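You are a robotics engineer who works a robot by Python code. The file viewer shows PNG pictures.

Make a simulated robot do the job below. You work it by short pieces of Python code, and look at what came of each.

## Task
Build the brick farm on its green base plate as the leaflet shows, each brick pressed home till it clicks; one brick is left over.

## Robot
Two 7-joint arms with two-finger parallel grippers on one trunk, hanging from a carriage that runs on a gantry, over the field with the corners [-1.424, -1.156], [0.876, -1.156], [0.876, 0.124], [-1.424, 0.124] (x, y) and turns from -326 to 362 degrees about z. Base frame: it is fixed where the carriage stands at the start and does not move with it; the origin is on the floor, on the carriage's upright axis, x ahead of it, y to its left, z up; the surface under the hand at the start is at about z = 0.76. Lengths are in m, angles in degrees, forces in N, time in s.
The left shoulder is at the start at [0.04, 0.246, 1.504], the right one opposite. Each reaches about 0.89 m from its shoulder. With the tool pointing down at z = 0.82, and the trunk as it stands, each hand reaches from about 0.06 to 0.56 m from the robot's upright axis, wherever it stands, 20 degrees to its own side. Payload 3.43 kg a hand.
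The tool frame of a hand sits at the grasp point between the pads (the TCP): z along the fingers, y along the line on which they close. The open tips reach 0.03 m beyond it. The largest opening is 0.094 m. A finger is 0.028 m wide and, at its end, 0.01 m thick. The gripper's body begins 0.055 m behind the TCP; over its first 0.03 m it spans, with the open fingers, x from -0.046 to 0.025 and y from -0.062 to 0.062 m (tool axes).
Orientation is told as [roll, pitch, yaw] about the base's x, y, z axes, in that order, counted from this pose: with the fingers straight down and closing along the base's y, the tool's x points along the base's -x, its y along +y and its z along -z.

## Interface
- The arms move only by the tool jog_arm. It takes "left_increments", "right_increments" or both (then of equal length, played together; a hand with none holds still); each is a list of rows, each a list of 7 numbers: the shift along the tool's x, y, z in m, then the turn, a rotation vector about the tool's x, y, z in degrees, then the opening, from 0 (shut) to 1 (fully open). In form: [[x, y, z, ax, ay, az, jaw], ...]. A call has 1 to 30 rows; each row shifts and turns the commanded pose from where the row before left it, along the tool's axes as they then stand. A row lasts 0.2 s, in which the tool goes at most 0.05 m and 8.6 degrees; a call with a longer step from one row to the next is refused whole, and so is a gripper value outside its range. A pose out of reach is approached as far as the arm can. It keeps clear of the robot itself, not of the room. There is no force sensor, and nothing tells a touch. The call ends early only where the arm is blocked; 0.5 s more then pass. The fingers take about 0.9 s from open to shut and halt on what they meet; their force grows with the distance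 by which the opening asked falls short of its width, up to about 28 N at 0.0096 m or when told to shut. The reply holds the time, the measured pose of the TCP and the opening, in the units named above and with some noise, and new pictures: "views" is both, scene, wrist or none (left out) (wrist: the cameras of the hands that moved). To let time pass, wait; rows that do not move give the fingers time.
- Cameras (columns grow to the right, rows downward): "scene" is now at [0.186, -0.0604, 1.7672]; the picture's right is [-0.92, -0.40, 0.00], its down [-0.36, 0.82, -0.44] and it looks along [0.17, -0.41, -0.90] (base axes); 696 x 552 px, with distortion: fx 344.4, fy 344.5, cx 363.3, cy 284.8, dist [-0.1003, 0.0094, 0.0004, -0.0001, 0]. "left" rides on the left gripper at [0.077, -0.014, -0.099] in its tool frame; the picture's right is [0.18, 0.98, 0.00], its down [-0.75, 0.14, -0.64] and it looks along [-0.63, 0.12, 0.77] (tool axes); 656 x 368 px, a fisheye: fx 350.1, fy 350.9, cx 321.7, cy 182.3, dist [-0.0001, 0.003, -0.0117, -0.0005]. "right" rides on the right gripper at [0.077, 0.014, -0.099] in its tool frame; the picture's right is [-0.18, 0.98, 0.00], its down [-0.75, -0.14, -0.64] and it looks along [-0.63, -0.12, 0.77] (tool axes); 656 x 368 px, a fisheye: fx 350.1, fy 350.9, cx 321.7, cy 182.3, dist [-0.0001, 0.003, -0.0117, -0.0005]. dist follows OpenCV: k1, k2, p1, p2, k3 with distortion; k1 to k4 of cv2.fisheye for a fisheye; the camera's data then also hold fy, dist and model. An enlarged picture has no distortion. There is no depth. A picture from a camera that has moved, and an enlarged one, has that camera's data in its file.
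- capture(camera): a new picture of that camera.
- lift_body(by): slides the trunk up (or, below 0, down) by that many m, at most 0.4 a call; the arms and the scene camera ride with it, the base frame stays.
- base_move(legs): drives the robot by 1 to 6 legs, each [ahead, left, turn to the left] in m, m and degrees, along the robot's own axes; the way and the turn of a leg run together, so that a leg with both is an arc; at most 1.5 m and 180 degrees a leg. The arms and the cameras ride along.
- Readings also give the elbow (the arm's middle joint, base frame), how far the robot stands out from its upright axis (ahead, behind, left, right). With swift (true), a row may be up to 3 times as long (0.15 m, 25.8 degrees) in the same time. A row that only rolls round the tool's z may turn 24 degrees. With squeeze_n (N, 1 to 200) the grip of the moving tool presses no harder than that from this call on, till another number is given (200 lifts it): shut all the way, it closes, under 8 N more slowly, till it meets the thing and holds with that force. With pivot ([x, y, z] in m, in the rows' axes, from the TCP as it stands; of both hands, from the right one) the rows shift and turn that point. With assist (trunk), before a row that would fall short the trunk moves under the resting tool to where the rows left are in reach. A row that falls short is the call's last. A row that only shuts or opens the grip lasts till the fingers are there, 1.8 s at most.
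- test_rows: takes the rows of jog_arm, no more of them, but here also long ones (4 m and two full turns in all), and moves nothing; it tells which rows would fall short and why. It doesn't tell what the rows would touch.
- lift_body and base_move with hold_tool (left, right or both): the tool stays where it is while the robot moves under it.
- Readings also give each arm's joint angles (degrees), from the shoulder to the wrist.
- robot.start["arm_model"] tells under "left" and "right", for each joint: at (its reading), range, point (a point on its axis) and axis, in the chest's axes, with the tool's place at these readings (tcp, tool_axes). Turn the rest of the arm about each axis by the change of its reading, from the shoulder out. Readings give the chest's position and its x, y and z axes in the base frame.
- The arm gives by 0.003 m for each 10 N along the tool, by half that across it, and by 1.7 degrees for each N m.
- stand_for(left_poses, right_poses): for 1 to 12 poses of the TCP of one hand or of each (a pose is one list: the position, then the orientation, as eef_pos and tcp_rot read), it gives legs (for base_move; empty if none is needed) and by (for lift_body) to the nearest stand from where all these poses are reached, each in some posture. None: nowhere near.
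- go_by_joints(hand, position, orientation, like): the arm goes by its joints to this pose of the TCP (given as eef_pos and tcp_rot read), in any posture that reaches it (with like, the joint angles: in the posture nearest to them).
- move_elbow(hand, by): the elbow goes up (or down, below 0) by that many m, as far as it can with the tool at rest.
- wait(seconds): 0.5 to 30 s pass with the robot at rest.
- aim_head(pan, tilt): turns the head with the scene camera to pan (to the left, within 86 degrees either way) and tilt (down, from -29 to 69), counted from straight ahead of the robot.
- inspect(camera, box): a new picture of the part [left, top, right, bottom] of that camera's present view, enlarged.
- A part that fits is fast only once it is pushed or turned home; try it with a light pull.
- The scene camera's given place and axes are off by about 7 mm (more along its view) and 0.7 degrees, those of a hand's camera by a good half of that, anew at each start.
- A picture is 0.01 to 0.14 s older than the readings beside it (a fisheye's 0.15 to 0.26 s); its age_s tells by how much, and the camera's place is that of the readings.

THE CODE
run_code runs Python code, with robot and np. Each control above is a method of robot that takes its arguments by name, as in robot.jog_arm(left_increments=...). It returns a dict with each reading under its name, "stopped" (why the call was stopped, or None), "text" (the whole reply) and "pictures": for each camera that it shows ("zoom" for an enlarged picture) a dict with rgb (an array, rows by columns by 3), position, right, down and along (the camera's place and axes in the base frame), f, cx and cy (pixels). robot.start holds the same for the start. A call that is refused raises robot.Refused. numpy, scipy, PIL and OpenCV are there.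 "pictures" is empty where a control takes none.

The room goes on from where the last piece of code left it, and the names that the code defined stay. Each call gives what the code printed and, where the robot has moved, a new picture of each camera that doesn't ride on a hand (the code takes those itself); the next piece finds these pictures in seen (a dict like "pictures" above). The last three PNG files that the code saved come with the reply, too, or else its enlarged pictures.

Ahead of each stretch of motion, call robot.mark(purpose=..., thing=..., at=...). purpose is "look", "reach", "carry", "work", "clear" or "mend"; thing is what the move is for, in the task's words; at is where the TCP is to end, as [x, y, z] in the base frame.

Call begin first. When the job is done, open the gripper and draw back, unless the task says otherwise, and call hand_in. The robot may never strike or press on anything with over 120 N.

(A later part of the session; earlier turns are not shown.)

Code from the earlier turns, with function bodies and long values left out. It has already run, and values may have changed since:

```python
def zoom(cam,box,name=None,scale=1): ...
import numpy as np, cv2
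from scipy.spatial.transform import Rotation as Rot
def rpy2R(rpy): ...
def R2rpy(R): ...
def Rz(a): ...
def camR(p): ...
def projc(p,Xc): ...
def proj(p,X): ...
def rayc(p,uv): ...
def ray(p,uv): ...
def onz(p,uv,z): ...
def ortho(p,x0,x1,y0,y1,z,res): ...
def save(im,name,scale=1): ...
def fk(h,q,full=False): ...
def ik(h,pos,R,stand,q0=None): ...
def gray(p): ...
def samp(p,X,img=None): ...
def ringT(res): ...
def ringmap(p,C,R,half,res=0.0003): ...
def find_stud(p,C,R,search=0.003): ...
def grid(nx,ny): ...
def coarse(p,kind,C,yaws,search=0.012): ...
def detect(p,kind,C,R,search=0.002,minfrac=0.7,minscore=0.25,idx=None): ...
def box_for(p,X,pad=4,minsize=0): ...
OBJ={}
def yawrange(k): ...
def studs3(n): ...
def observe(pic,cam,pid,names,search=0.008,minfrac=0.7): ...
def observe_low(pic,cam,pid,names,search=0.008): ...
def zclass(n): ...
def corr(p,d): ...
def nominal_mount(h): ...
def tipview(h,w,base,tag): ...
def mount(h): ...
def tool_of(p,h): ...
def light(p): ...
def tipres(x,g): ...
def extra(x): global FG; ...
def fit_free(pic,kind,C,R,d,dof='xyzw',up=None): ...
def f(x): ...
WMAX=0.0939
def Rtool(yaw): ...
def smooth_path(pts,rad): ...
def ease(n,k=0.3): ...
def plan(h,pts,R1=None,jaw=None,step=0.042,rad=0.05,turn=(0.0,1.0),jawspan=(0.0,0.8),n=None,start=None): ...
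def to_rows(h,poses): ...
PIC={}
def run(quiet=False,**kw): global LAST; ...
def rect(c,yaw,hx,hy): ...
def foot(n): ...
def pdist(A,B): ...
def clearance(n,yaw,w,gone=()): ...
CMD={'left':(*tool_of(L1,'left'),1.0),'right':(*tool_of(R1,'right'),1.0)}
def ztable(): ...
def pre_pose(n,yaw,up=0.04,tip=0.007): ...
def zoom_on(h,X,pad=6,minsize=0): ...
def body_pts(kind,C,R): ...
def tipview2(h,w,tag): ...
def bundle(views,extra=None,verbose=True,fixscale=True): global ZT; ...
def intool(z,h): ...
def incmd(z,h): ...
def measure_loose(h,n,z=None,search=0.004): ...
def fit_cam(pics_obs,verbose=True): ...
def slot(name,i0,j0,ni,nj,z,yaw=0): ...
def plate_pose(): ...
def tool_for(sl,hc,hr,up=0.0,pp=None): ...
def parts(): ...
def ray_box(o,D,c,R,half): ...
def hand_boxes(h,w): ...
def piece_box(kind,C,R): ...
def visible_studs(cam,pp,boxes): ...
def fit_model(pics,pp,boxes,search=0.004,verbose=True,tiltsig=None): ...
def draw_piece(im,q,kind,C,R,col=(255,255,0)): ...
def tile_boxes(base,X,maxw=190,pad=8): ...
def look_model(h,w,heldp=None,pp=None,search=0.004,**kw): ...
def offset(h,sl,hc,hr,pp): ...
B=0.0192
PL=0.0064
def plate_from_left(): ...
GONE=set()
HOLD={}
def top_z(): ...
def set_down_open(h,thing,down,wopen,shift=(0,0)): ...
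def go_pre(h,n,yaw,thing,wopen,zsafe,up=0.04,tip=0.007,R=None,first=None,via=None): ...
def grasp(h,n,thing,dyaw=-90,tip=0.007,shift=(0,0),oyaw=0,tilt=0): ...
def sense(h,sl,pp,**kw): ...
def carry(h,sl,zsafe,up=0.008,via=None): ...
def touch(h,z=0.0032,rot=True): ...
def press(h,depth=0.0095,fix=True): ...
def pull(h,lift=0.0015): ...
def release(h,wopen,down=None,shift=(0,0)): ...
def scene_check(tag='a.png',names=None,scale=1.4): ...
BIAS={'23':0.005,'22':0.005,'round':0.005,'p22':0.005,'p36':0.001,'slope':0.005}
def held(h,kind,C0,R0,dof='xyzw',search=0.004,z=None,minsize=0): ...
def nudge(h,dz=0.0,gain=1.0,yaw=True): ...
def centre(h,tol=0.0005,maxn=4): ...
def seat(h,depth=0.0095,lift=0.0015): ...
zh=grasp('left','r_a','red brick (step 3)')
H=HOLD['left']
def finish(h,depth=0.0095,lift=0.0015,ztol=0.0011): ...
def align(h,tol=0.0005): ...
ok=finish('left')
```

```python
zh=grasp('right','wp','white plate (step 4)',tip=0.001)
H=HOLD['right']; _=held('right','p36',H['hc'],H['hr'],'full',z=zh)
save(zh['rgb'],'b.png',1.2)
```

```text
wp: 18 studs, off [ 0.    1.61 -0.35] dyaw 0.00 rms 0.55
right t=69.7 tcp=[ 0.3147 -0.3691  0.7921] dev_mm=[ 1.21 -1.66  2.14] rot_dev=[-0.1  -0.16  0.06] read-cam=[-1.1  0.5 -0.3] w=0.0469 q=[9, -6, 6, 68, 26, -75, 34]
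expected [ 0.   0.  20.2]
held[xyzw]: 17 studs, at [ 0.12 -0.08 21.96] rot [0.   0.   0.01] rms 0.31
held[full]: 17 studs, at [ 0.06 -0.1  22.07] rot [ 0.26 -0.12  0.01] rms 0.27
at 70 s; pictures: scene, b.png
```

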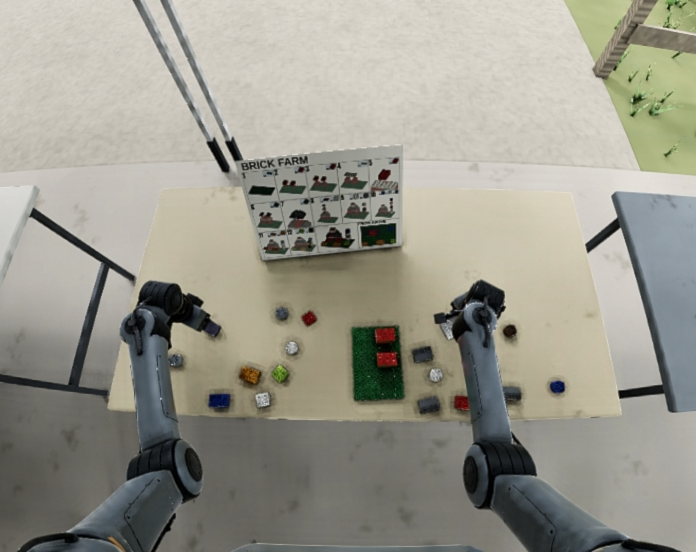

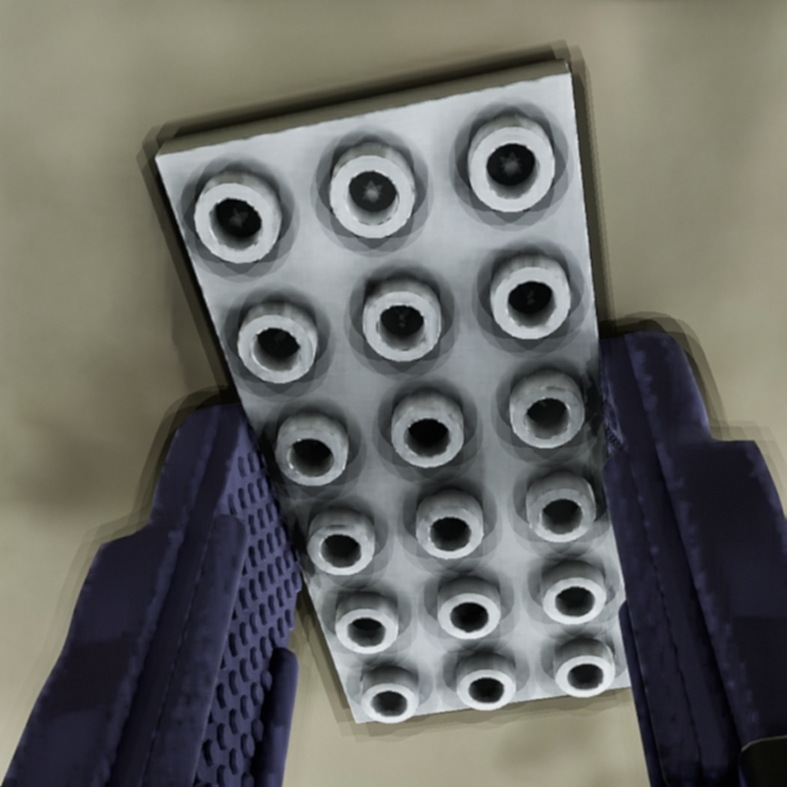

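```python
carry('right',slot('wp',1,1,6,3,2*B+PL),0.885,0.007)
_=held('right','p36',H['hc'],H['hr'],'full',z=H['z'])
ok=align('right'); print(ok)
save(PIC['right']['rgb'],'a.png',1.2); save(HOLD['right']['z']['rgb'],'b.png',0.9)
```

```text
right t=73.6 tcp=[ 0.5192 -0.2984  0.8432] dev_mm=[ 0.54  0.64 -0.63] rot_dev=[-0.06  0.08  0.03] read-cam=[ 1.2 -0.3  0.2] w=0.0469 q=[1, -1, -29, 85, 11, -86, 16]
held[xyzw]: 18 studs, at [ 0.2  -0.13 21.8 ] rot [ 0.  0. -0.] rms 0.39
model: 17 studs, at [ 0.5412 -0.2653  0.7705] rpy [0.   0.12 3.24] | mm res {'base': (17, 0.039)}
offset mm [-0.7  -0.19  6.64] rot [-0.   -0.12 -0.08]
held[full]: 18 studs, at [ 0.16 -0.14 21.86] rot [ 0.14 -0.07  0.  ] rms 0.38
right t=74.1 tcp=[ 0.5197 -0.2988  0.8421] dev_mm=[ 0.35 -0.01 -0.15] rot_dev=[-0.02  0.06 -0.09] read-cam=[-1.8 -0.2  0.6] w=0.0469 q=[1, -1, -29, 85, 11, -86, 16]
held[xyzw]: 18 studs, at [ 0.19 -0.13 21.81] rot [0.   0.   0.01] rms 0.30
model: 17 studs, at [ 0.5417 -0.2648  0.7687] rpy [0.05 0.08 3.25] | mm res {'base': (17, 0.042)}
offset mm [-0.45 -0.47  6.99] rot [-0.05 -0.08 -0.1 ]
right t=74.6 tcp=[ 0.5206 -0.2999  0.8414] dev_mm=[ 0.82 -1.57  3.33] rot_dev=[-0.    0.14 -0.07] read-cam=[-0.4  0.6 -1.8] w=0.0469 q=[1, -1, -29, 84, 11, -86, 16]
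held[xyzw]: 18 studs, at [ 0.2  -0.15 21.79] rot [ 0.  0. -0.] rms 0.31
model: 17 studs, at [ 0.5419 -0.2648  0.7678] rpy [-0.08  0.18  3.1 ] | mm res {'base': (17, 0.036)}
offset mm [-0.22 -0.08  3.62] rot [ 0.08 -0.18  0.06]
True
at 75 s; pictures: scene, a.png, b.png
```

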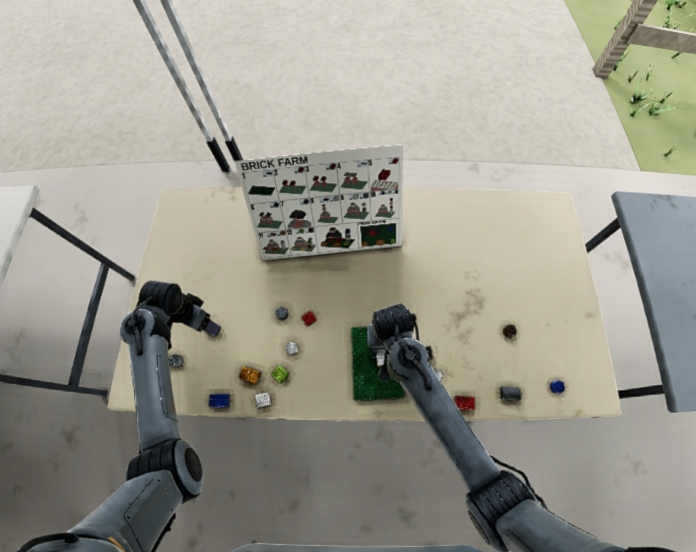

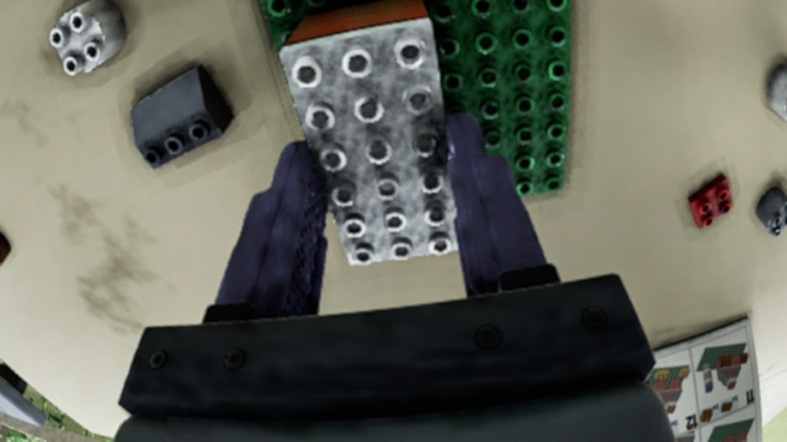

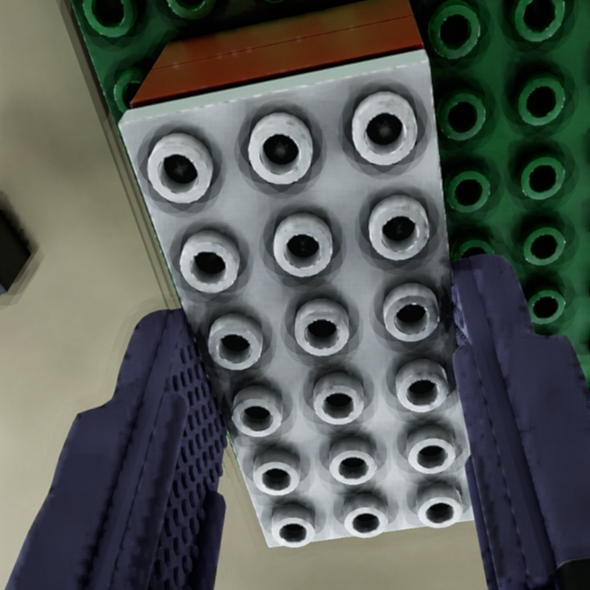

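```python
d,rv=press('right',0.010)
_=held('right','p36',H['hc'],H['hr'],'full',z=H['z'])
save(HOLD['right']['z']['rgb'],'b.png',0.9)
```

```text
right t=75.7 tcp=[ 0.5189 -0.2994  0.8364] dev_mm=[-1.02 -1.23  9.27] rot_dev=[ 0.3   0.1  -0.07] read-cam=[ 2.5 -0.6 -0.2] w=0.0469 q=[1, -2, -29, 84, 10, -85, 16]
held[xyzw]: 18 studs, at [ 0.19 -0.15 21.8 ] rot [0.   0.   0.01] rms 0.29
model: 18 studs, at [ 0.5421 -0.265   0.7576] rpy [-0.39  0.11  3.1 ] | mm res {'base': (18, 0.046)}
offset mm [-0.13 -0.07  2.67] rot [ 0.39 -0.11  0.06]
held[full]: 18 studs, at [ 0.14 -0.17 21.89] rot [ 0.06 -0.1  -0.01] rms 0.28
at 76 s; pictures: scene, b.png
```

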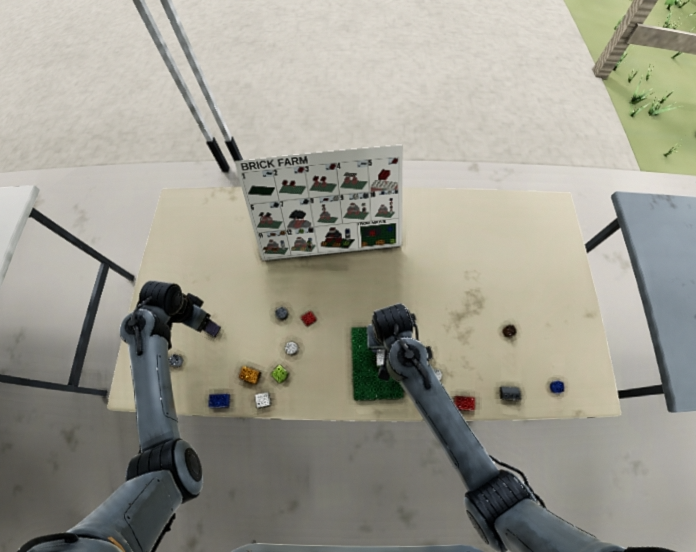

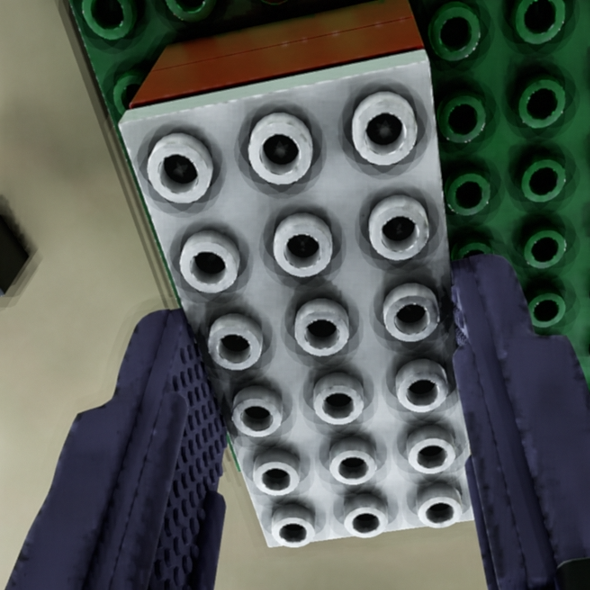

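```python
def more(h,dz):
    H=HOLD[h]; pp=H['pp']; P,R,_=CMD[h]; T=P-[0,0,dz]
    robot.mark(purpose='work',thing=H['thing'],at=T.tolist())
    run(**{h:[((P+T)/2,R,0.0),(T,R,0.0),(T,R,0.0)]})
    return sense(h,H['sl'],(pp[0]-[0,0,dz*0.7],pp[1]),search=0.005)
d,rv=more('right',0.0045)
_=held('right','p36',H['hc'],H['hr'],'full',z=H['z'])
save(HOLD['right']['z']['rgb'],'b.png',0.9)
```

```text
right t=76.4 tcp=[ 0.5196 -0.3     0.8358] dev_mm=[-0.33 -1.79 13.2 ] rot_dev=[ 0.21  0.19 -0.03] read-cam=[ 2.  -0.2  0.1] w=0.0471 q=[1, -2, -29, 83, 11, -85, 16]
held[xyzw]: 18 studs, at [ 0.19 -0.22 21.72] rot [ 0.    0.   -0.03] rms 0.40
model: 18 studs, at [ 0.5421 -0.2649  0.7559] rpy [-0.36  0.1   3.15] | mm res {'base': (18, 0.047)}
offset mm [-0.23 -0.12 -0.03] rot [ 0.36 -0.1   0.04]
held[full]: 18 studs, at [ 0.09 -0.25 21.89] rot [-0.15 -0.19 -0.03] rms 0.36
at 76 s; pictures: scene, b.png
```

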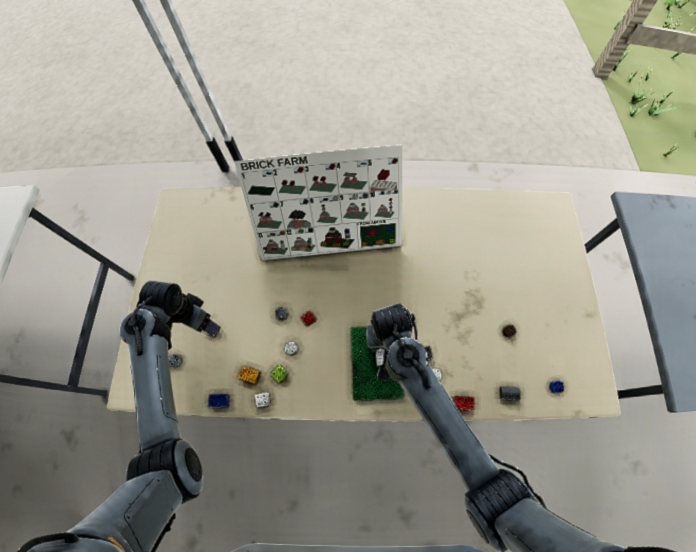

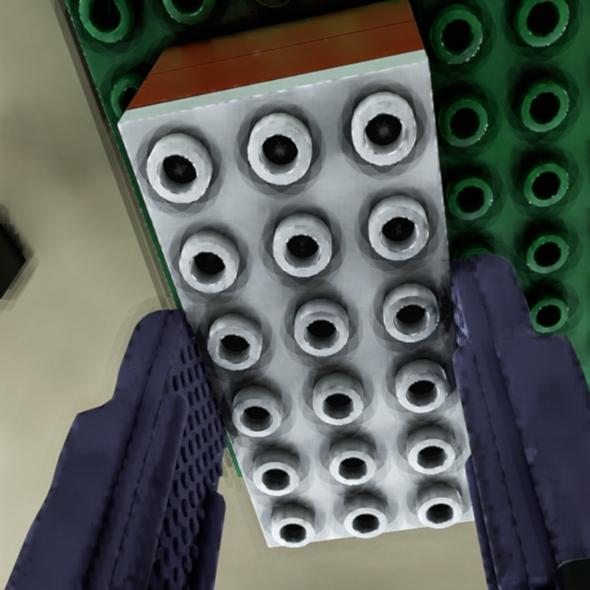

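```python
z0=H['d'][2]; d,rv=pull('right')
assert d[2]-z0<0.0005
release('right',0.062)
print(clearance('r_e',OBJ['r_e']['yaw']-90,0.062,GONE))
go_pre('right','r_e',OBJ['r_e']['yaw']-90,'red brick (step 5)',0.062,0.885)
scene_check('a.png',scale=1.0)
zh=grasp('right','r_e','red brick (step 5)')
save(zh['rgb'],'b.png',0.6)
```

```text
right t=77.3 tcp=[ 0.5211 -0.2982  0.8402] dev_mm=[1.1  0.07 1.57] rot_dev=[ 0.02  0.02 -0.  ] read-cam=[ 0.1  0.9 -1.2] w=0.047 q=[1, -1, -29, 85, 11, -86, 16]
held[xyzw]: 18 studs, at [ 0.24 -0.2  21.47] rot [ 0.    0.   -0.03] rms 0.39
model: 18 studs, at [ 0.5422 -0.2648  0.7719] rpy [-0.36 -0.17  3.16] | mm res {'base': (18, 0.041)}
offset mm [-0.19 -0.07  0.36] rot [0.36 0.17 0.06]
right t=78.1 tcp=[ 0.5214 -0.2967  0.8372] dev_mm=[1.43 1.49 0.88] rot_dev=[ 0.09  0.04 -0.03] read-cam=[-0.7 -0.6 -0.4] w=0.0619 q=[1, -1, -29, 84, 11, -85, 16]
model: 28 studs, at [ 0.5419 -0.2645  0.7691] rpy [0.28 0.04 3.1 ] | mm res {'base': (17, 0.076), 'wp': (11, 0.047)}
plate {'C': array([ 0.54188327, -0.26445149,  0.7700737 ]), 'yaw': 3.0956477005974796}
(18.2, 'sl_c')
right t=80.7 tcp=[ 0.3145 -0.1608  0.838 ] dev_mm=[-1.54 -0.46  1.73] rot_dev=[ 0.05 -0.09  0.08] read-cam=[ 0.3  0.1 -1.3] w=0.0619 q=[-29, -4, 4, 110, 8, -81, -6]
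model: 96 studs, at [ 0.5418 -0.2635  0.7707] rpy [ 0.2  -0.05  3.06] | mm res {'base': (66, 0.07), 'r_c': (6, 1.094), 'r_a': (6, 0.823), 'wp': (18, 0.046)}
  base 66 [0.   0.01]
  r_c 6 [-0.48 -1.48]
  r_a 6 [-0.43 -1.04]
  wp 18 [0.03 0.01]
r_e: 6 studs, off [ 1.33 -0.3  -0.57] dyaw 0.09 rms 0.10
right t=83.0 tcp=[ 0.3156 -0.1605  0.7967] dev_mm=[-1.8   0.18  0.95] rot_dev=[ 0.04 -0.22 -0.13] read-cam=[2.  0.6 0.1] w=0.0467 q=[-27, -5, 5, 103, 7, -75, -6]
expected [ 0.   0.  13.4]
held[xyzw]: 6 studs, at [ 0.21 -0.13 13.72] rot [ 0.    0.   -0.15] rms 0.27
at 83 s; pictures: scene, a.png, b.png
```

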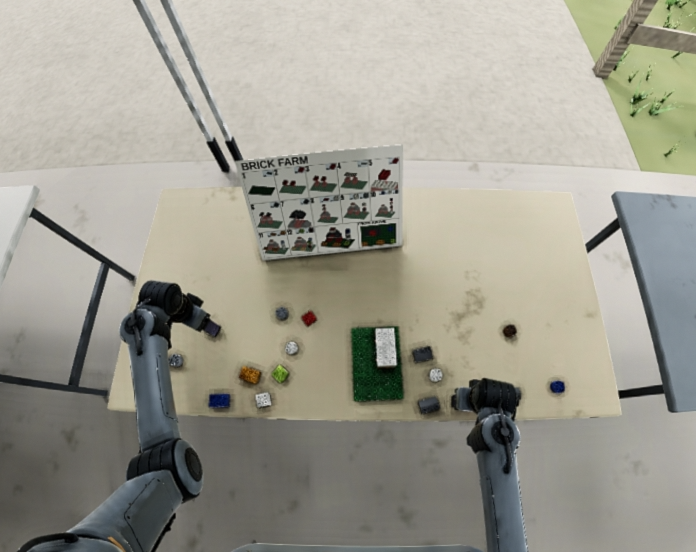

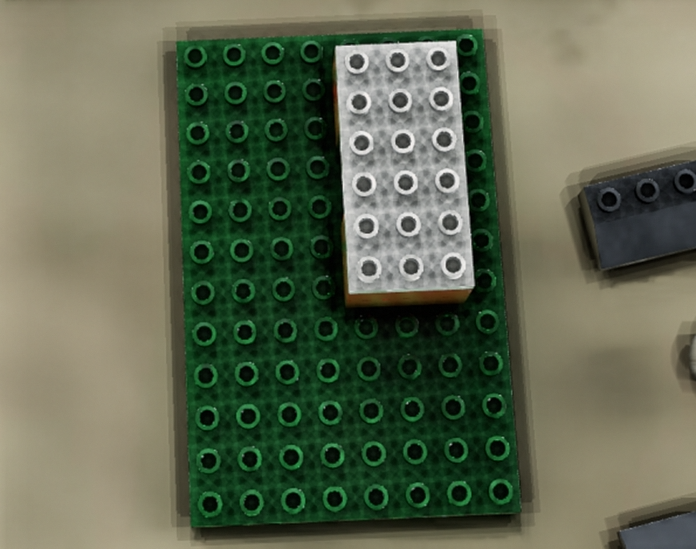

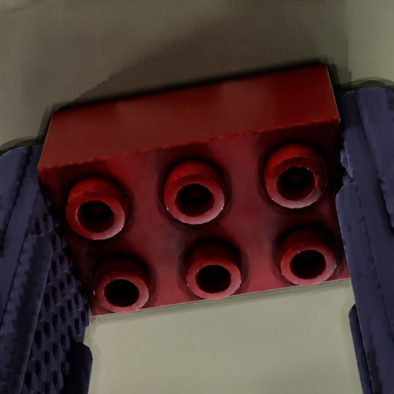

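```python
def ray_box(o,D,c,R,half):
    ol=(o-c)@R; Dl=D@R; Dl=np.where(np.abs(Dl)<1e-12,1e-12,Dl)
    t1=(-half-ol)/Dl; t2=(half-ol)/Dl; tn=np.minimum(t1,t2).max(-1); tf=np.maximum(t1,t2).min(-1)
    return (tn<tf)&(tn<0.9995)&(tf>0)
def finish(h,depth=0.0095,lift=0.0015,ztol=0.0011,extra=0.003):
    d,rv=press(h,depth)
    if d[2]>ztol and np.hypot(*d[:2])<0.0008 and d[2]<0.0037 and extra: d,rv=more(h,extra)
    if abs(d[2])>ztol: print('not seated; stop'); return False
    if lift is not None:
        z0=d[2]; d,rv=pull(h,lift)
        if d[2]-z0>0.0006: print('came up; stop'); return False
    return True
carry('right',slot('r_e',3,1,2,3,3*B+PL),0.895,0.007)
ok=align('right') and finish('right',0.0105); print(ok)
save(PIC['right']['rgb'],'a.png',1.2); save(HOLD['right']['z']['rgb'],'b.png',0.7)
```

```text
right t=85.9 tcp=[ 0.5195 -0.298   0.8556] dev_mm=[-0.26 -0.07  0.84] rot_dev=[-0.11 -0.12  0.24] read-cam=[ 1.1 -0.4 -1.4] w=0.0467 q=[0, -1, -30, 88, 11, -88, 16]
held[xyzw]: 6 studs, at [ 0.33 -0.11 13.49] rot [0.   0.   0.02] rms 0.32
model: 20 studs, at [ 0.5424 -0.2634  0.7688] rpy [-0.16  0.15  2.82] | mm res {'wp': (3, 0.104), 'base': (17, 0.044)}
offset mm [-0.52 -1.19  8.37] rot [ 0.16 -0.15  0.25]
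right t=86.5 tcp=[ 0.5204 -0.2964  0.8533] dev_mm=[0.14 0.25 1.78] rot_dev=[-0.1  -0.21  0.16] read-cam=[-1.  -1.4 -1.9] w=0.0467 q=[0, -1, -30, 87, 11, -88, 16]
held[xyzw]: 6 studs, at [ 0.32 -0.11 13.51] rot [0.   0.   0.01] rms 0.41
model: 22 studs, at [ 0.5428 -0.2634  0.768 ] rpy [-0.17  0.18  2.82] | mm res {'wp': (4, 0.088), 'base': (18, 0.041)}
offset mm [-0.42  0.06  5.87] rot [ 0.17 -0.18  0.24]
right t=86.9 tcp=[ 0.5199 -0.2963  0.8503] dev_mm=[-0.8   0.48  1.89] rot_dev=[-0.04 -0.11  0.21] read-cam=[ 0.1 -1.   0.4] w=0.0467 q=[0, -1, -30, 87, 11, -87, 16]
held[xyzw]: 6 studs, at [ 0.31 -0.12 13.51] rot [ 0.    0.   -0.01] rms 0.36
model: 22 studs, at [ 0.5427 -0.2629  0.7675] rpy [-0.    0.32  2.87] | mm res {'wp': (4, 0.103), 'base': (18, 0.053)}
offset mm [-0.08 -0.34  3.34] rot [ 0.   -0.32  0.21]
right t=87.9 tcp=[ 0.5198 -0.2968  0.8476] dev_mm=[-0.96 -0.41 11.79] rot_dev=[ 0.16 -0.08  0.18] read-cam=[ 1.2 -0.5 -0.4] w=0.0467 q=[1, -1, -30, 86, 11, -87, 16]
held[xyzw]: 6 studs, at [ 0.26 -0.14 13.58] rot [ 0.  0. -0.] rms 0.39
model: 22 studs, at [ 0.5428 -0.2628  0.7581] rpy [-0.03  0.22  2.89] | mm res {'wp': (3, 0.025), 'base': (19, 0.045)}
offset mm [ 0.01 -0.23 -0.  ] rot [ 0.03 -0.22  0.18]
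right t=88.8 tcp=[ 0.521  -0.2956  0.8485] dev_mm=[ 0.24  0.79 -1.09] rot_dev=[-0.14 -0.13  0.11] read-cam=[0.5 0.  2.3] w=0.0467 q=[0, -1, -30, 87, 12, -87, 16]
held[xyzw]: 6 studs, at [ 0.3  -0.13 13.5 ] rot [ 0.    0.   -0.02] rms 0.50
model: 23 studs, at [ 0.5428 -0.2627  0.7719] rpy [-0.04  0.23  2.9 ] | mm res {'wp': (4, 0.115), 'base': (19, 0.046)}
offset mm [-0.02 -0.27  0.04] rot [ 0.04 -0.23  0.2 ]
True
at 89 s; pictures: scene, a.png, b.png
```

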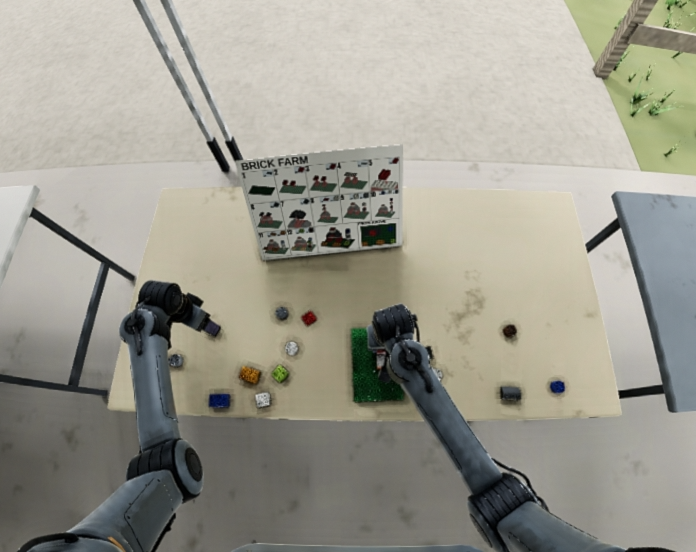

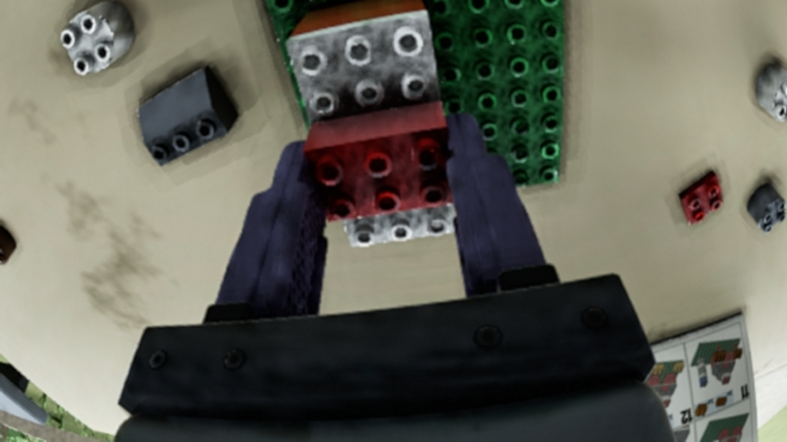

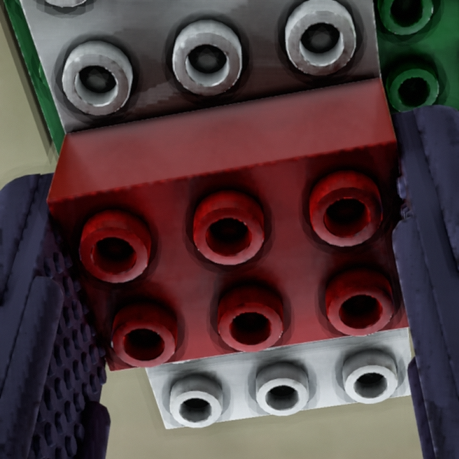

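```python
release('right',0.062)
print(clearance('sl_c',OBJ['sl_c']['yaw']-90,0.062,GONE))
go_pre('right','sl_c',OBJ['sl_c']['yaw']-90,'black slope (step 6)',0.062,0.90)
scene_check('a.png',scale=1.0)
zh=grasp('left','sl_a','black slope (step 6)',dyaw=90,tip=0.006,shift=(0,0.001))
H=HOLD['left']
save(draw_piece((255*(zh['rgb']/255.)**0.6).astype(np.uint8),intool(zh,'left'),'slope',H['hc'],H['hr']),'b.png',1.2)
```

```text
right t=89.6 tcp=[ 0.521  -0.2961  0.8477] dev_mm=[0.29 0.33 0.48] rot_dev=[-0.17 -0.04  0.11] read-cam=[ 0.2 -0.8 -0.5] w=0.0623 q=[0, -1, -30, 86, 11, -87, 16]
model: 25 studs, at [ 0.5427 -0.2624  0.77  ] rpy [0.37 0.16 2.91] | mm res {'wp': (4, 0.206), 'r_e': (5, 0.042), 'base': (16, 0.068)}
plate {'C': array([ 0.54266344, -0.26239511,  0.7700737 ]), 'yaw': 2.912185403557966}
(20.1, 'base')
right t=92.0 tcp=[ 0.4096 -0.1554  0.8373] dev_mm=[0.63 0.27 1.  ] rot_dev=[ 0.1  -0.12 -0.02] read-cam=[ 0.  -0.1 -0.8] w=0.0623 q=[-27, 8, -18, 110, 7, -81, 0]
model: 80 studs, at [ 0.5422 -0.2623  0.7712] rpy [0.13 0.06 3.13] | mm res {'base': (64, 0.083), 'wp': (10, 0.169), 'r_e': (6, 0.027)}
  base 64 [0.   0.02]
  wp 10 [0.02 0.05]
  r_e 6 [-0.01  0.  ]
sl_a: 3 studs, off [-0.25 -1.86  0.47] dyaw -0.07 rms 0.12
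left t=94.1 tcp=[ 1.0031 -0.3523  0.796 ] dev_mm=[-0.69  0.3   0.22] rot_dev=[ 0.05  0.09 -0.08] read-cam=[-0.3  0.9 -1.4] w=0.047 q=[10, 12, 19, 62, -29, -74, -17]
expected [ 1.  -0.  12.4]
held[xyzw]: 3 studs, at [ 1.69 -0.02 12.07] rot [ 0.    0.   -0.21] rms 0.11
at 94 s; pictures: scene, a.png, b.png
```

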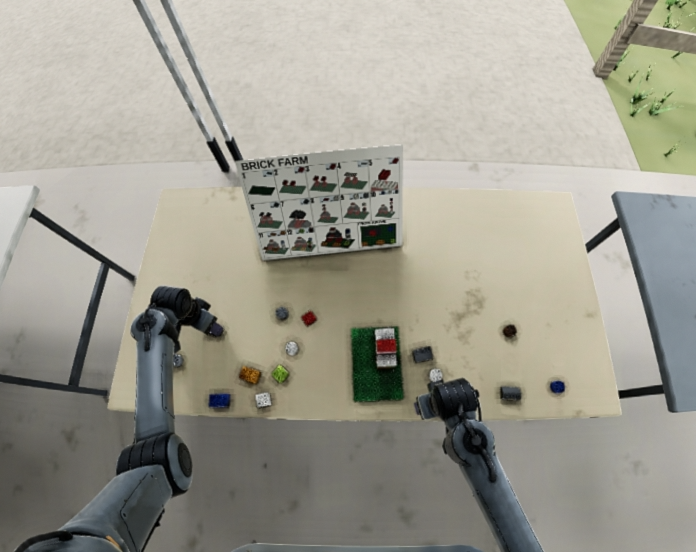

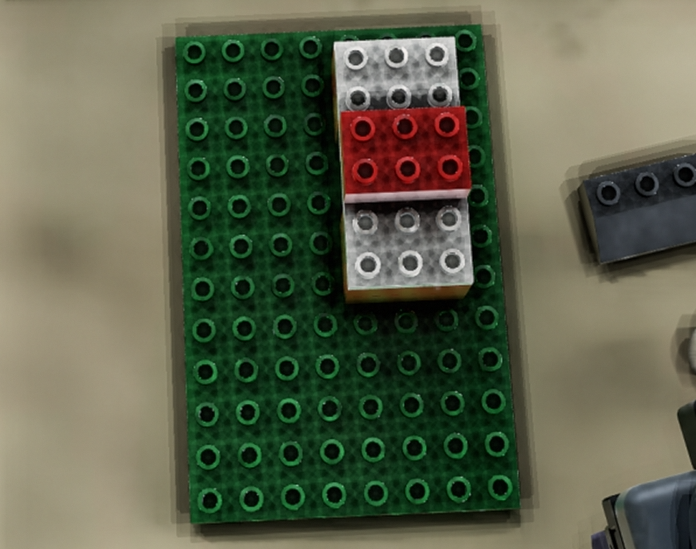

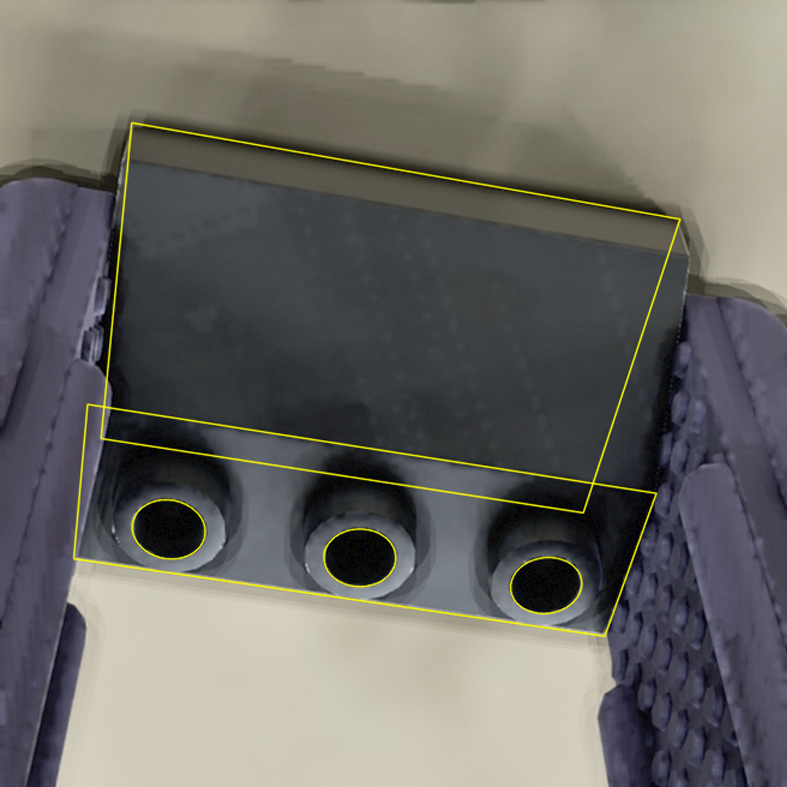

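```python
def carry(h,sl,zsafe,up=0.007,via=None,off=(0,0),rise=None):
    H=HOLD[h]; T,RT=tool_for(sl,H['hc'],H['hr'],up); P=CMD[h][0]
    T=T+plate_pose()[1]@[off[0],off[1],0]
    zs=max(zsafe,T[2]+0.03)
    pts=[np.array([P[0],P[1],rise or max(P[2]+0.055,min(zs,P[2]+0.08))])]+[np.array(v) for v in (via or [])]+[np.array([T[0],T[1],zs]),T+[0,0,0.004]]
    L=sum(np.linalg.norm(b-a) for a,b in zip([P]+pts[:-1],pts))
    p=plan(h,pts,RT,turn=(min(0.3,0.04/L),0.8),rad=0.04); p+=[(T,RT,0.0)]*2
    cl=sweep_clear(h,p,H['w'],(H['k'],H['hc'],H['hr']),skip_last=0.025)
    print('rows',len(p),'least clearance to the model on the way (mm)',cl)
    assert cl[0]>1.0, 'path too close'
    robot.mark(purpose='carry',thing=H['thing'],at=T.tolist())
    run(**{h:p}); H['sl']=sl
    out=sense(h,sl,plate_pose(),search=0.005); H['zfree']=H['pp'][0][2]; return out
def box_pts(c,half,step=0.006):
    ax=[np.linspace(-a,a,max(2,int(np.ceil(2*a/step))+1)) for a in half]
    G=np.stack(np.meshgrid(*ax,indexing='ij'),-1).reshape(-1,3)
    return G[(np.abs(np.abs(G)-half)<1e-9).any(1)]+c
def hand_pts(w,heldp=None):
    out={'finger':np.vstack([box_pts([0,sy*(w/2+0.005),0.022],np.array([0.014,0.005,0.008])) for sy in(-1,1)]+[box_pts([0,sy*(w/2+0.009),-0.02],np.array([0.015,0.009,0.035])) for sy in(-1,1)]),
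         'body':box_pts([-0.0105,0,-0.07],np.array([0.0355,0.062,0.015]))}
    if heldp:
        k,hc,hr=heldp; c,_,half=piece_box(k,np.zeros(3),np.eye(3)); out['piece']=hc+box_pts(c,half-0.0001)@hr.T
    return out
def model_dist(X,pp=None):
    Cb,Rb=pp or plate_pose(); best=np.full(len(X),9.)
    for p in parts():
        c,R,half=piece_box(p['kind'],Cb+Rb@p['c'],Rb@Rz(p['yaw'])); L=np.abs((X-c)@R)
        if p['kind']=='round': q=np.c_[np.hypot(L[:,0],L[:,1])-0.016,L[:,2]-half[2]]
        else: q=L-half
        best=np.minimum(best,np.linalg.norm(np.maximum(q,0),axis=1)+np.minimum(q.max(1),0))
    return best.min()
def sweep_clear(h,poses,w,heldp=None,skip_last=0.0,skip_first=0.0):
    HP=hand_pts(w,heldp); P0,R0_,_=CMD[h]; seq=[(P0,R0_)]+[(p[0],p[1]) for p in poses]; best=(999,)
    for (Pa,Ra),(Pb,Rb_) in zip(seq[:-1],seq[1:]):
        rv=Rot.from_matrix(Ra.T@Rb_).as_rotvec()
        for t in np.linspace(0,1,max(2,int(np.linalg.norm(Pb-Pa)/0.006)+1))[1:]:
            P=Pa+(Pb-Pa)*t; R=Ra@Rot.from_rotvec(rv*t).as_matrix()
            if np.linalg.norm(P-seq[-1][0])<skip_last or np.linalg.norm(P-P0)<skip_first: continue
            if np.hypot(*(P-OBJ['base']['C'])[:2])>0.24: continue
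            for nm,X in HP.items():
                best=min(best,(round(float(model_dist(P+X@R.T))*1e3,1),nm,tuple(P.round(3).tolist())))
    return best
carry('left',slot('sl_a',5,1,2,3,3*B+PL,180),0.912,0.007,off=(0,0.002))
save(PIC['left']['rgb'],'a.png',1.2)
ok=align('left'); print(ok)
save(HOLD['left']['z']['rgb'],'b.png',0.9)
```

```text
rows 21 least clearance to the model on the way (mm) (12.0, 'piece', (0.519, -0.263, 0.881))
left t=98.6 tcp=[ 0.5177 -0.2622  0.8519] dev_mm=[-1.04  1.11 -1.28] rot_dev=[-0.08  0.13 -0.11] read-cam=[ 2.  -0.8 -0.4] w=0.047 q=[6, -6, -44, 78, -4, -87, 50]
held[xyzw]: 3 studs, at [ 1.69 -0.07 12.01] rot [ 0.    0.   -0.02] rms 0.06
model: 31 studs, at [ 0.5426 -0.2636  0.7712] rpy [0.16 0.09 3.31] | mm res {'base': (24, 0.087), 'wp': (1, 0.015), 'r_e': (6, 0.026)}
offset mm [0.   3.51 5.85] rot [-0.16 -0.09 -0.38]
left t=99.3 tcp=[ 0.5194 -0.2658  0.8517] dev_mm=[ 0.5   1.01 -0.7 ] rot_dev=[-0.01  0.1  -0.19] read-cam=[-0.1 -0.8 -0.1] w=0.047 q=[7, -6, -43, 77, -4, -86, 50]
held[xyzw]: 3 studs, at [ 1.72 -0.08 11.98] rot [0. 0. 0.] rms 0.07
model: 30 studs, at [ 0.5435 -0.2637  0.7712] rpy [-0.    0.04  3.3 ] | mm res {'base': (25, 0.073), 'r_e': (5, 0.057)}
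offset mm [-0.81  0.06  5.22] rot [ 0.   -0.04 -0.37]
left t=99.8 tcp=[ 0.5173 -0.2672  0.8508] dev_mm=[-2.42 -0.36  0.87] rot_dev=[-0.06  0.17 -0.18] read-cam=[ 2.4  1.5 -1.3] w=0.047 q=[7, -6, -43, 77, -4, -86, 50]
held[xyzw]: 3 studs, at [ 1.73 -0.08 11.96] rot [ 0.  0. -0.] rms 0.05
model: 32 studs, at [ 0.5442 -0.2638  0.7697] rpy [0.13 0.05 3.33] | mm res {'base': (26, 0.091), 'r_e': (6, 0.041)}
offset mm [-0.77  0.22  4.31] rot [-0.12 -0.05 -0.4 ]
left t=100.3 tcp=[ 0.5182 -0.2674  0.8489] dev_mm=[-2.29 -0.35 -0.28] rot_dev=[ 0.01  0.04 -0.12] read-cam=[2.1 1.1 0.5] w=0.047 q=[7, -6, -43, 77, -4, -86, 50]
held[xyzw]: 3 studs, at [ 1.71 -0.08 11.99] rot [0.   0.   0.01] rms 0.05
model: 31 studs, at [ 0.5449 -0.2638  0.769 ] rpy [0.22 0.1  3.3 ] | mm res {'base': (25, 0.09), 'r_e': (6, 0.027)}
offset mm [-0.72  0.12  4.11] rot [-0.22 -0.1  -0.38]
left t=100.8 tcp=[ 0.5187 -0.2675  0.8503] dev_mm=[-2.47 -0.43  1.9 ] rot_dev=[-0.22  0.14 -0.33] read-cam=[ 1.7  1.2 -0.9] w=0.047 q=[7, -6, -43, 77, -4, -86, 50]
held[xyzw]: 3 studs, at [ 1.68 -0.08 12.03] rot [0.   0.   0.01] rms 0.06
model: 31 studs, at [ 0.5457 -0.2639  0.7681] rpy [-0.06  0.05  3.26] | mm res {'base': (25, 0.058), 'r_e': (6, 0.16)}
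offset mm [-0.7  -0.11  4.2 ] rot [ 0.06 -0.05 -0.36]
left t=101.3 tcp=[ 0.5199 -0.267   0.8488] dev_mm=[-1.97 -0.07  1.21] rot_dev=[-0.17  0.24 -0.22] read-cam=[1.8 1.  0.6] w=0.047 q=[7, -6, -43, 77, -4, -86, 50]
held[xyzw]: 3 studs, at [ 1.63 -0.07 12.1 ] rot [0.   0.   0.01] rms 0.12
model: 31 studs, at [ 0.5457 -0.2637  0.7684] rpy [0.22 0.04 2.82] | mm res {'base': (25, 0.074), 'r_e': (6, 0.048)}
offset mm [-0.01 -0.25  3.06] rot [-0.22 -0.04  0.07]
True
at 101 s; pictures: scene, a.png, b.png
```

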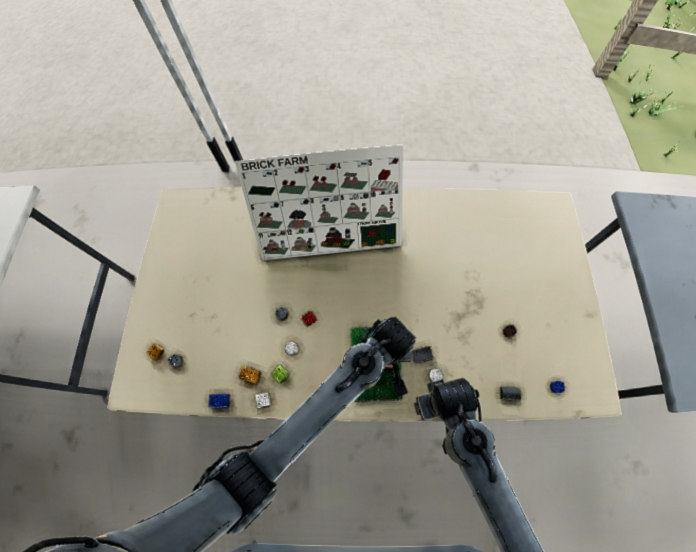

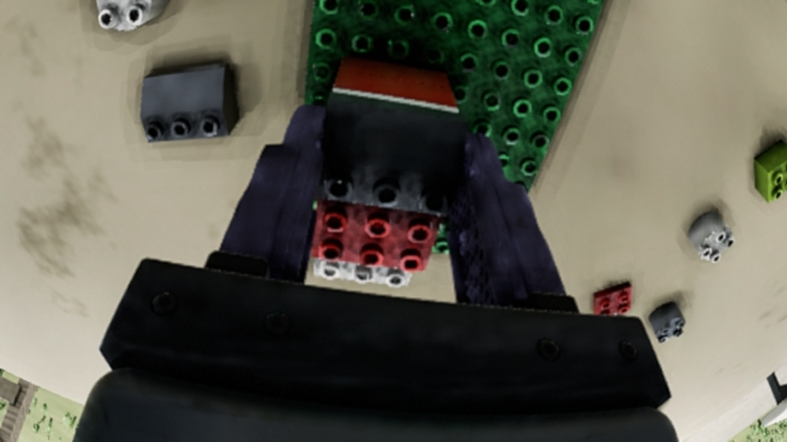

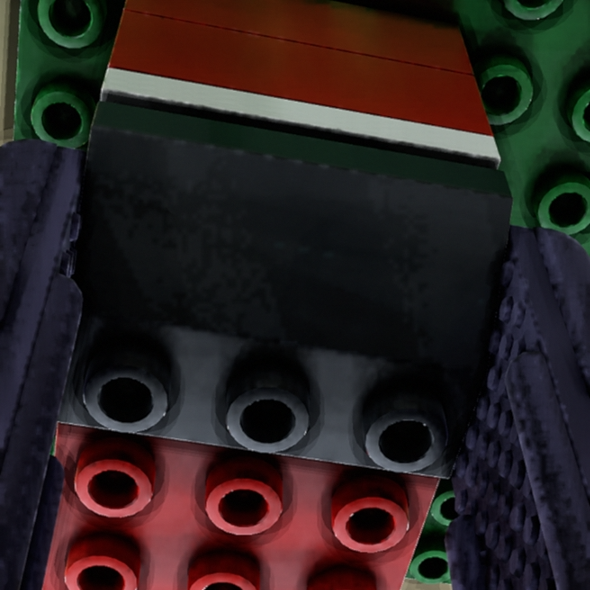

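```python
ok=finish('left',0.0105); print(ok); save(HOLD['left']['z']['rgb'],'b.png',0.8)
_go=go_pre
def go_pre(h,n,yaw,thing,wopen,zsafe,up=0.04,tip=0.007,first=None,via=None,R=None,T=None):
    P=CMD[h][0]; T0,RT=pre_pose(n,yaw,up,tip); T=T0 if T is None else T; RT=RT if R is None else R
    pts=[np.array([P[0],P[1],zsafe]) if first is None else np.array(first)]+[np.array(v) for v in(via or [])]+[np.array([T[0],T[1],max(T[2]+0.025,min(zsafe,T[2]+0.06))]),T]
    L=sum(np.linalg.norm(b-a) for a,b in zip([P]+pts[:-1],pts)); u0=min(0.5,0.035/L)
    p=plan(h,pts,RT,wopen/WMAX,turn=(u0,0.9),jawspan=(u0,0.8),rad=0.04)
    cl=sweep_clear(h,p,CMD[h][2]*WMAX,None,skip_first=0.0); print('rows',len(p),'least clearance (mm)',cl)
    assert cl[0]>1.0,'path too close'
    robot.mark(purpose='reach',thing=thing,at=T.tolist())
    return run(**{h:p+[p[-1]]})
if ok:
    release('left',0.062)
    print(clearance('w22',OBJ['w22']['yaw']-90,0.046,GONE))
    go_pre('left','w22',OBJ['w22']['yaw']-90,'white 2x2 brick (step 8)',0.046,0.91)
    scene_check('a.png',scale=1.0)
```

```text
left t=102.4 tcp=[ 0.5201 -0.268   0.8471] dev_mm=[-1.79 -1.29 10.27] rot_dev=[-0.04  0.2  -0.21] read-cam=[ 0.6  1.8 -0.7] w=0.047 q=[7, -6, -43, 76, -4, -85, 50]
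held[xyzw]: 3 studs, at [ 1.67 -0.07 12.04] rot [ 0.    0.   -0.02] rms 0.08
model: 31 studs, at [ 0.5457 -0.2636  0.7609] rpy [-0.02 -0.    2.75] | mm res {'base': (25, 0.054), 'r_e': (6, 0.043)}
offset mm [-0.   -0.25 -0.12] rot [0.02 0.   0.17]
left t=103.4 tcp=[ 0.5223 -0.2665  0.8466] dev_mm=[ 0.38  0.16 -1.18] rot_dev=[ 0.03  0.16 -0.13] read-cam=[ 0.2  1.4 -0.7] w=0.047 q=[6, -6, -43, 77, -4, -86, 49]
held[xyzw]: 3 studs, at [ 1.63 -0.07 12.09] rot [0.   0.   0.02] rms 0.10
model: 31 studs, at [ 0.5457 -0.2636  0.7718] rpy [0.   0.01 2.75] | mm res {'base': (25, 0.06), 'r_e': (6, 0.041)}
offset mm [ 0.   -0.25 -0.12] rot [-0.   -0.01  0.15]
True
left t=104.3 tcp=[ 0.5214 -0.2661  0.8444] dev_mm=[-0.51  0.59 -1.06] rot_dev=[ 0.01  0.18 -0.25] read-cam=[1.  0.3 0.6] w=0.0616 q=[6, -6, -43, 77, -4, -85, 49]
model: 31 studs, at [ 0.5456 -0.2638  0.7705] rpy [0.12 0.06 2.74] | mm res {'base': (22, 0.064), 'r_e': (6, 0.023), 'sl_a': (3, 0.045)}
plate {'C': array([ 0.54562362, -0.26377146,  0.7700737 ]), 'yaw': 2.7393870428161056}
(22.0, 'lime')
rows 14 least clearance (mm) (6.8, 'finger', (0.522, -0.267, 0.855))
left t=107.6 tcp=[ 0.833  -0.161   0.8359] dev_mm=[-0.22  0.86 -0.42] rot_dev=[-0.02  0.11  0.08] read-cam=[ 0.8 -0.  -1.3] w=0.0459 q=[-29, 0, 3, 110, -10, -81, 20]
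model: 79 studs, at [ 0.5453 -0.2621  0.7706] rpy [0.05 0.03 2.59] | mm res {'base': (64, 0.081), 'wp': (6, 0.06), 'r_e': (6, 0.043), 'sl_a': (3, 0.088)}
  base 64 [0.   0.01]
  wp 6 [-0.05 -0.04]
  r_e 6 [0.   0.04]
  sl_a 3 [0.05 0.06]
at 108 s; pictures: scene, b.png, a.png
```

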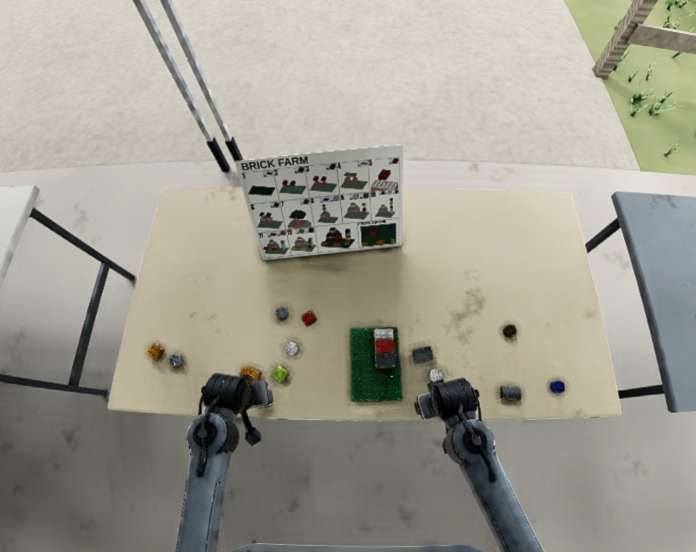

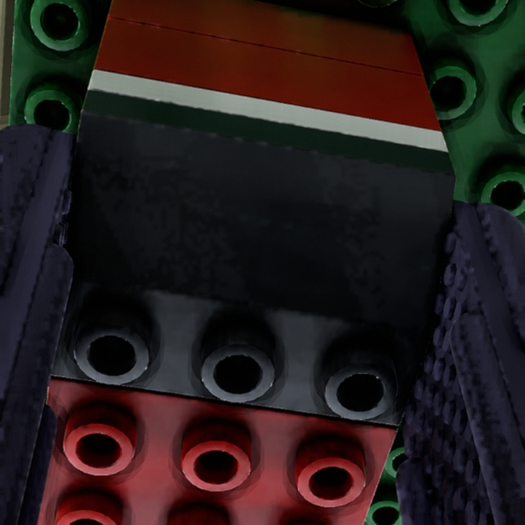

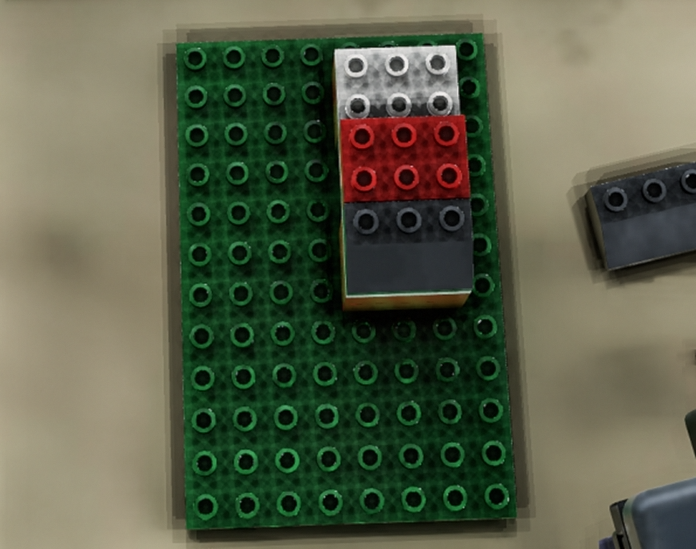

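```python
def held(h,kind,C0,R0,dof='xyzw',search=0.004,z=None,minsize=0):
    if z is None: z=zoom(h,box_for(intool(PIC[h],h),body_pts(kind,C0,R0),10,minsize))
    q=intool(z,h); d=detect(q,kind,C0,R0,search)
    c,r_,e=fit_free(q,kind,C0,R0,d,dof)
    d=detect(q,kind,c,r_,0.001,minfrac=0.6)
    assert len(d)>=3,'held piece: too few studs'
    c,r_,e=fit_free(q,kind,c,r_,d,dof)
    c=c-(c-q['position'])*BIAS[kind]+[0.0002,0,0]
    print(f"held[{dof}]: {len(d)} studs, at {(c*1e3).round(2)} rot {np.degrees(Rot.from_matrix(r_@R0.T).as_rotvec()).round(2)} rms {e:.2f}")
    return c,r_,z,d
def centre(h,tol=0.0005,maxn=4):
    H=HOLD[h]
    for i in range(maxn):
        d=H['d']; e=np.hypot(*d[:2])
        if e<tol or d[2]<0.0036: return True
        if e>0.004 or abs(H['rv'][2])>4: return False
        nudge(h,dz=-0.002 if (e<0.0009 and i==0) else (-0.0005 if e<0.0009 else 0.0003))
    return np.hypot(*H['d'][:2])<tol or H['d'][2]<0.0036
zh=grasp('right','sl_c','black slope (step 6)',dyaw=-90,tip=0.006,shift=(0,0.001))
H=HOLD['right']
save(draw_piece((255*(zh['rgb']/255.)**0.6).astype(np.uint8),intool(zh,'right'),'slope',H['hc'],H['hr']),'c.png',0.7)
carry('right',slot('sl_c',1,1,2,3,3*B+PL,0),0.912,0.007,off=(0,-0.002))
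save(PIC['right']['rgb'],'a.png',1.2)
ok=align('right'); print(ok)
save(HOLD['right']['z']['rgb'],'b.png',0.8)
```

```text
sl_c: 3 studs, off [ 0.26  0.07 -0.42] dyaw 0.10 rms 0.10
right t=109.8 tcp=[ 0.4098 -0.154   0.7948] dev_mm=[ 0.79  0.67 -0.1 ] rot_dev=[ 0.12 -0.15 -0.03] read-cam=[ 0.3 -0.9 -0.3] w=0.0469 q=[-26, 7, -18, 101, 6, -75, -1]
expected [-1.   0.  12.4]
held[xyzw]: 3 studs, at [-0.96 -0.17 12.2 ] rot [ 0.    0.   -0.03] rms 0.16
rows 12 least clearance to the model on the way (mm) (12.0, 'piece', (0.524, -0.329, 0.882))
right t=112.5 tcp=[ 0.5248 -0.3309  0.8517] dev_mm=[-0.11 -1.   -1.58] rot_dev=[ 0.07 -0.06 -0.03] read-cam=[ 1.6  0.4 -0.3] w=0.0469 q=[5, -4, -28, 81, 12, -87, 14]
held[xyzw]: 3 studs, at [-0.83 -0.1  11.92] rot [ 0.    0.   -0.07] rms 0.17
model: 15 studs, at [ 0.5461 -0.2614  0.7707] rpy [0.03 0.08 2.53] | mm res {'r_e': (4, 0.013), 'base': (11, 0.026)}
offset mm [-0.29 -4.34  6.66] rot [-0.03 -0.08  0.29]
right t=113.2 tcp=[ 0.5251 -0.3256  0.8523] dev_mm=[ 0.11 -0.12  0.57] rot_dev=[-0.01 -0.09  0.16] read-cam=[-0.8 -1.4 -0.3] w=0.0469 q=[5, -3, -28, 81, 12, -87, 14]
held[xyzw]: 3 studs, at [-0.87 -0.1  11.96] rot [0.   0.   0.01] rms 0.06
model: 18 studs, at [ 0.546  -0.2618  0.7708] rpy [0.02 0.14 2.51] | mm res {'r_e': (3, 0.025), 'sl_a': (3, 0.053), 'base': (12, 0.034)}
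offset mm [0.02 0.38 4.9 ] rot [-0.02 -0.14  0.3 ]
right t=113.6 tcp=[ 0.5252 -0.3269  0.8494] dev_mm=[ 0.19 -0.95 -0.27] rot_dev=[ 0.15 -0.25  0.08] read-cam=[-0.2 -1.1 -0.7] w=0.0469 q=[5, -4, -28, 81, 12, -87, 14]
held[xyzw]: 3 studs, at [-0.89 -0.1  12.  ] rot [ 0.  0. -0.] rms 0.09
model: 18 studs, at [ 0.5463 -0.2616  0.7698] rpy [-0.    0.1   2.51] | mm res {'r_e': (4, 0.017), 'sl_a': (2, 0.024), 'base': (12, 0.025)}
offset mm [-0.27 -0.21  3.82] rot [ 0.  -0.1  0.3]
True
at 114 s; pictures: scene, c.png, a.png, b.png
```

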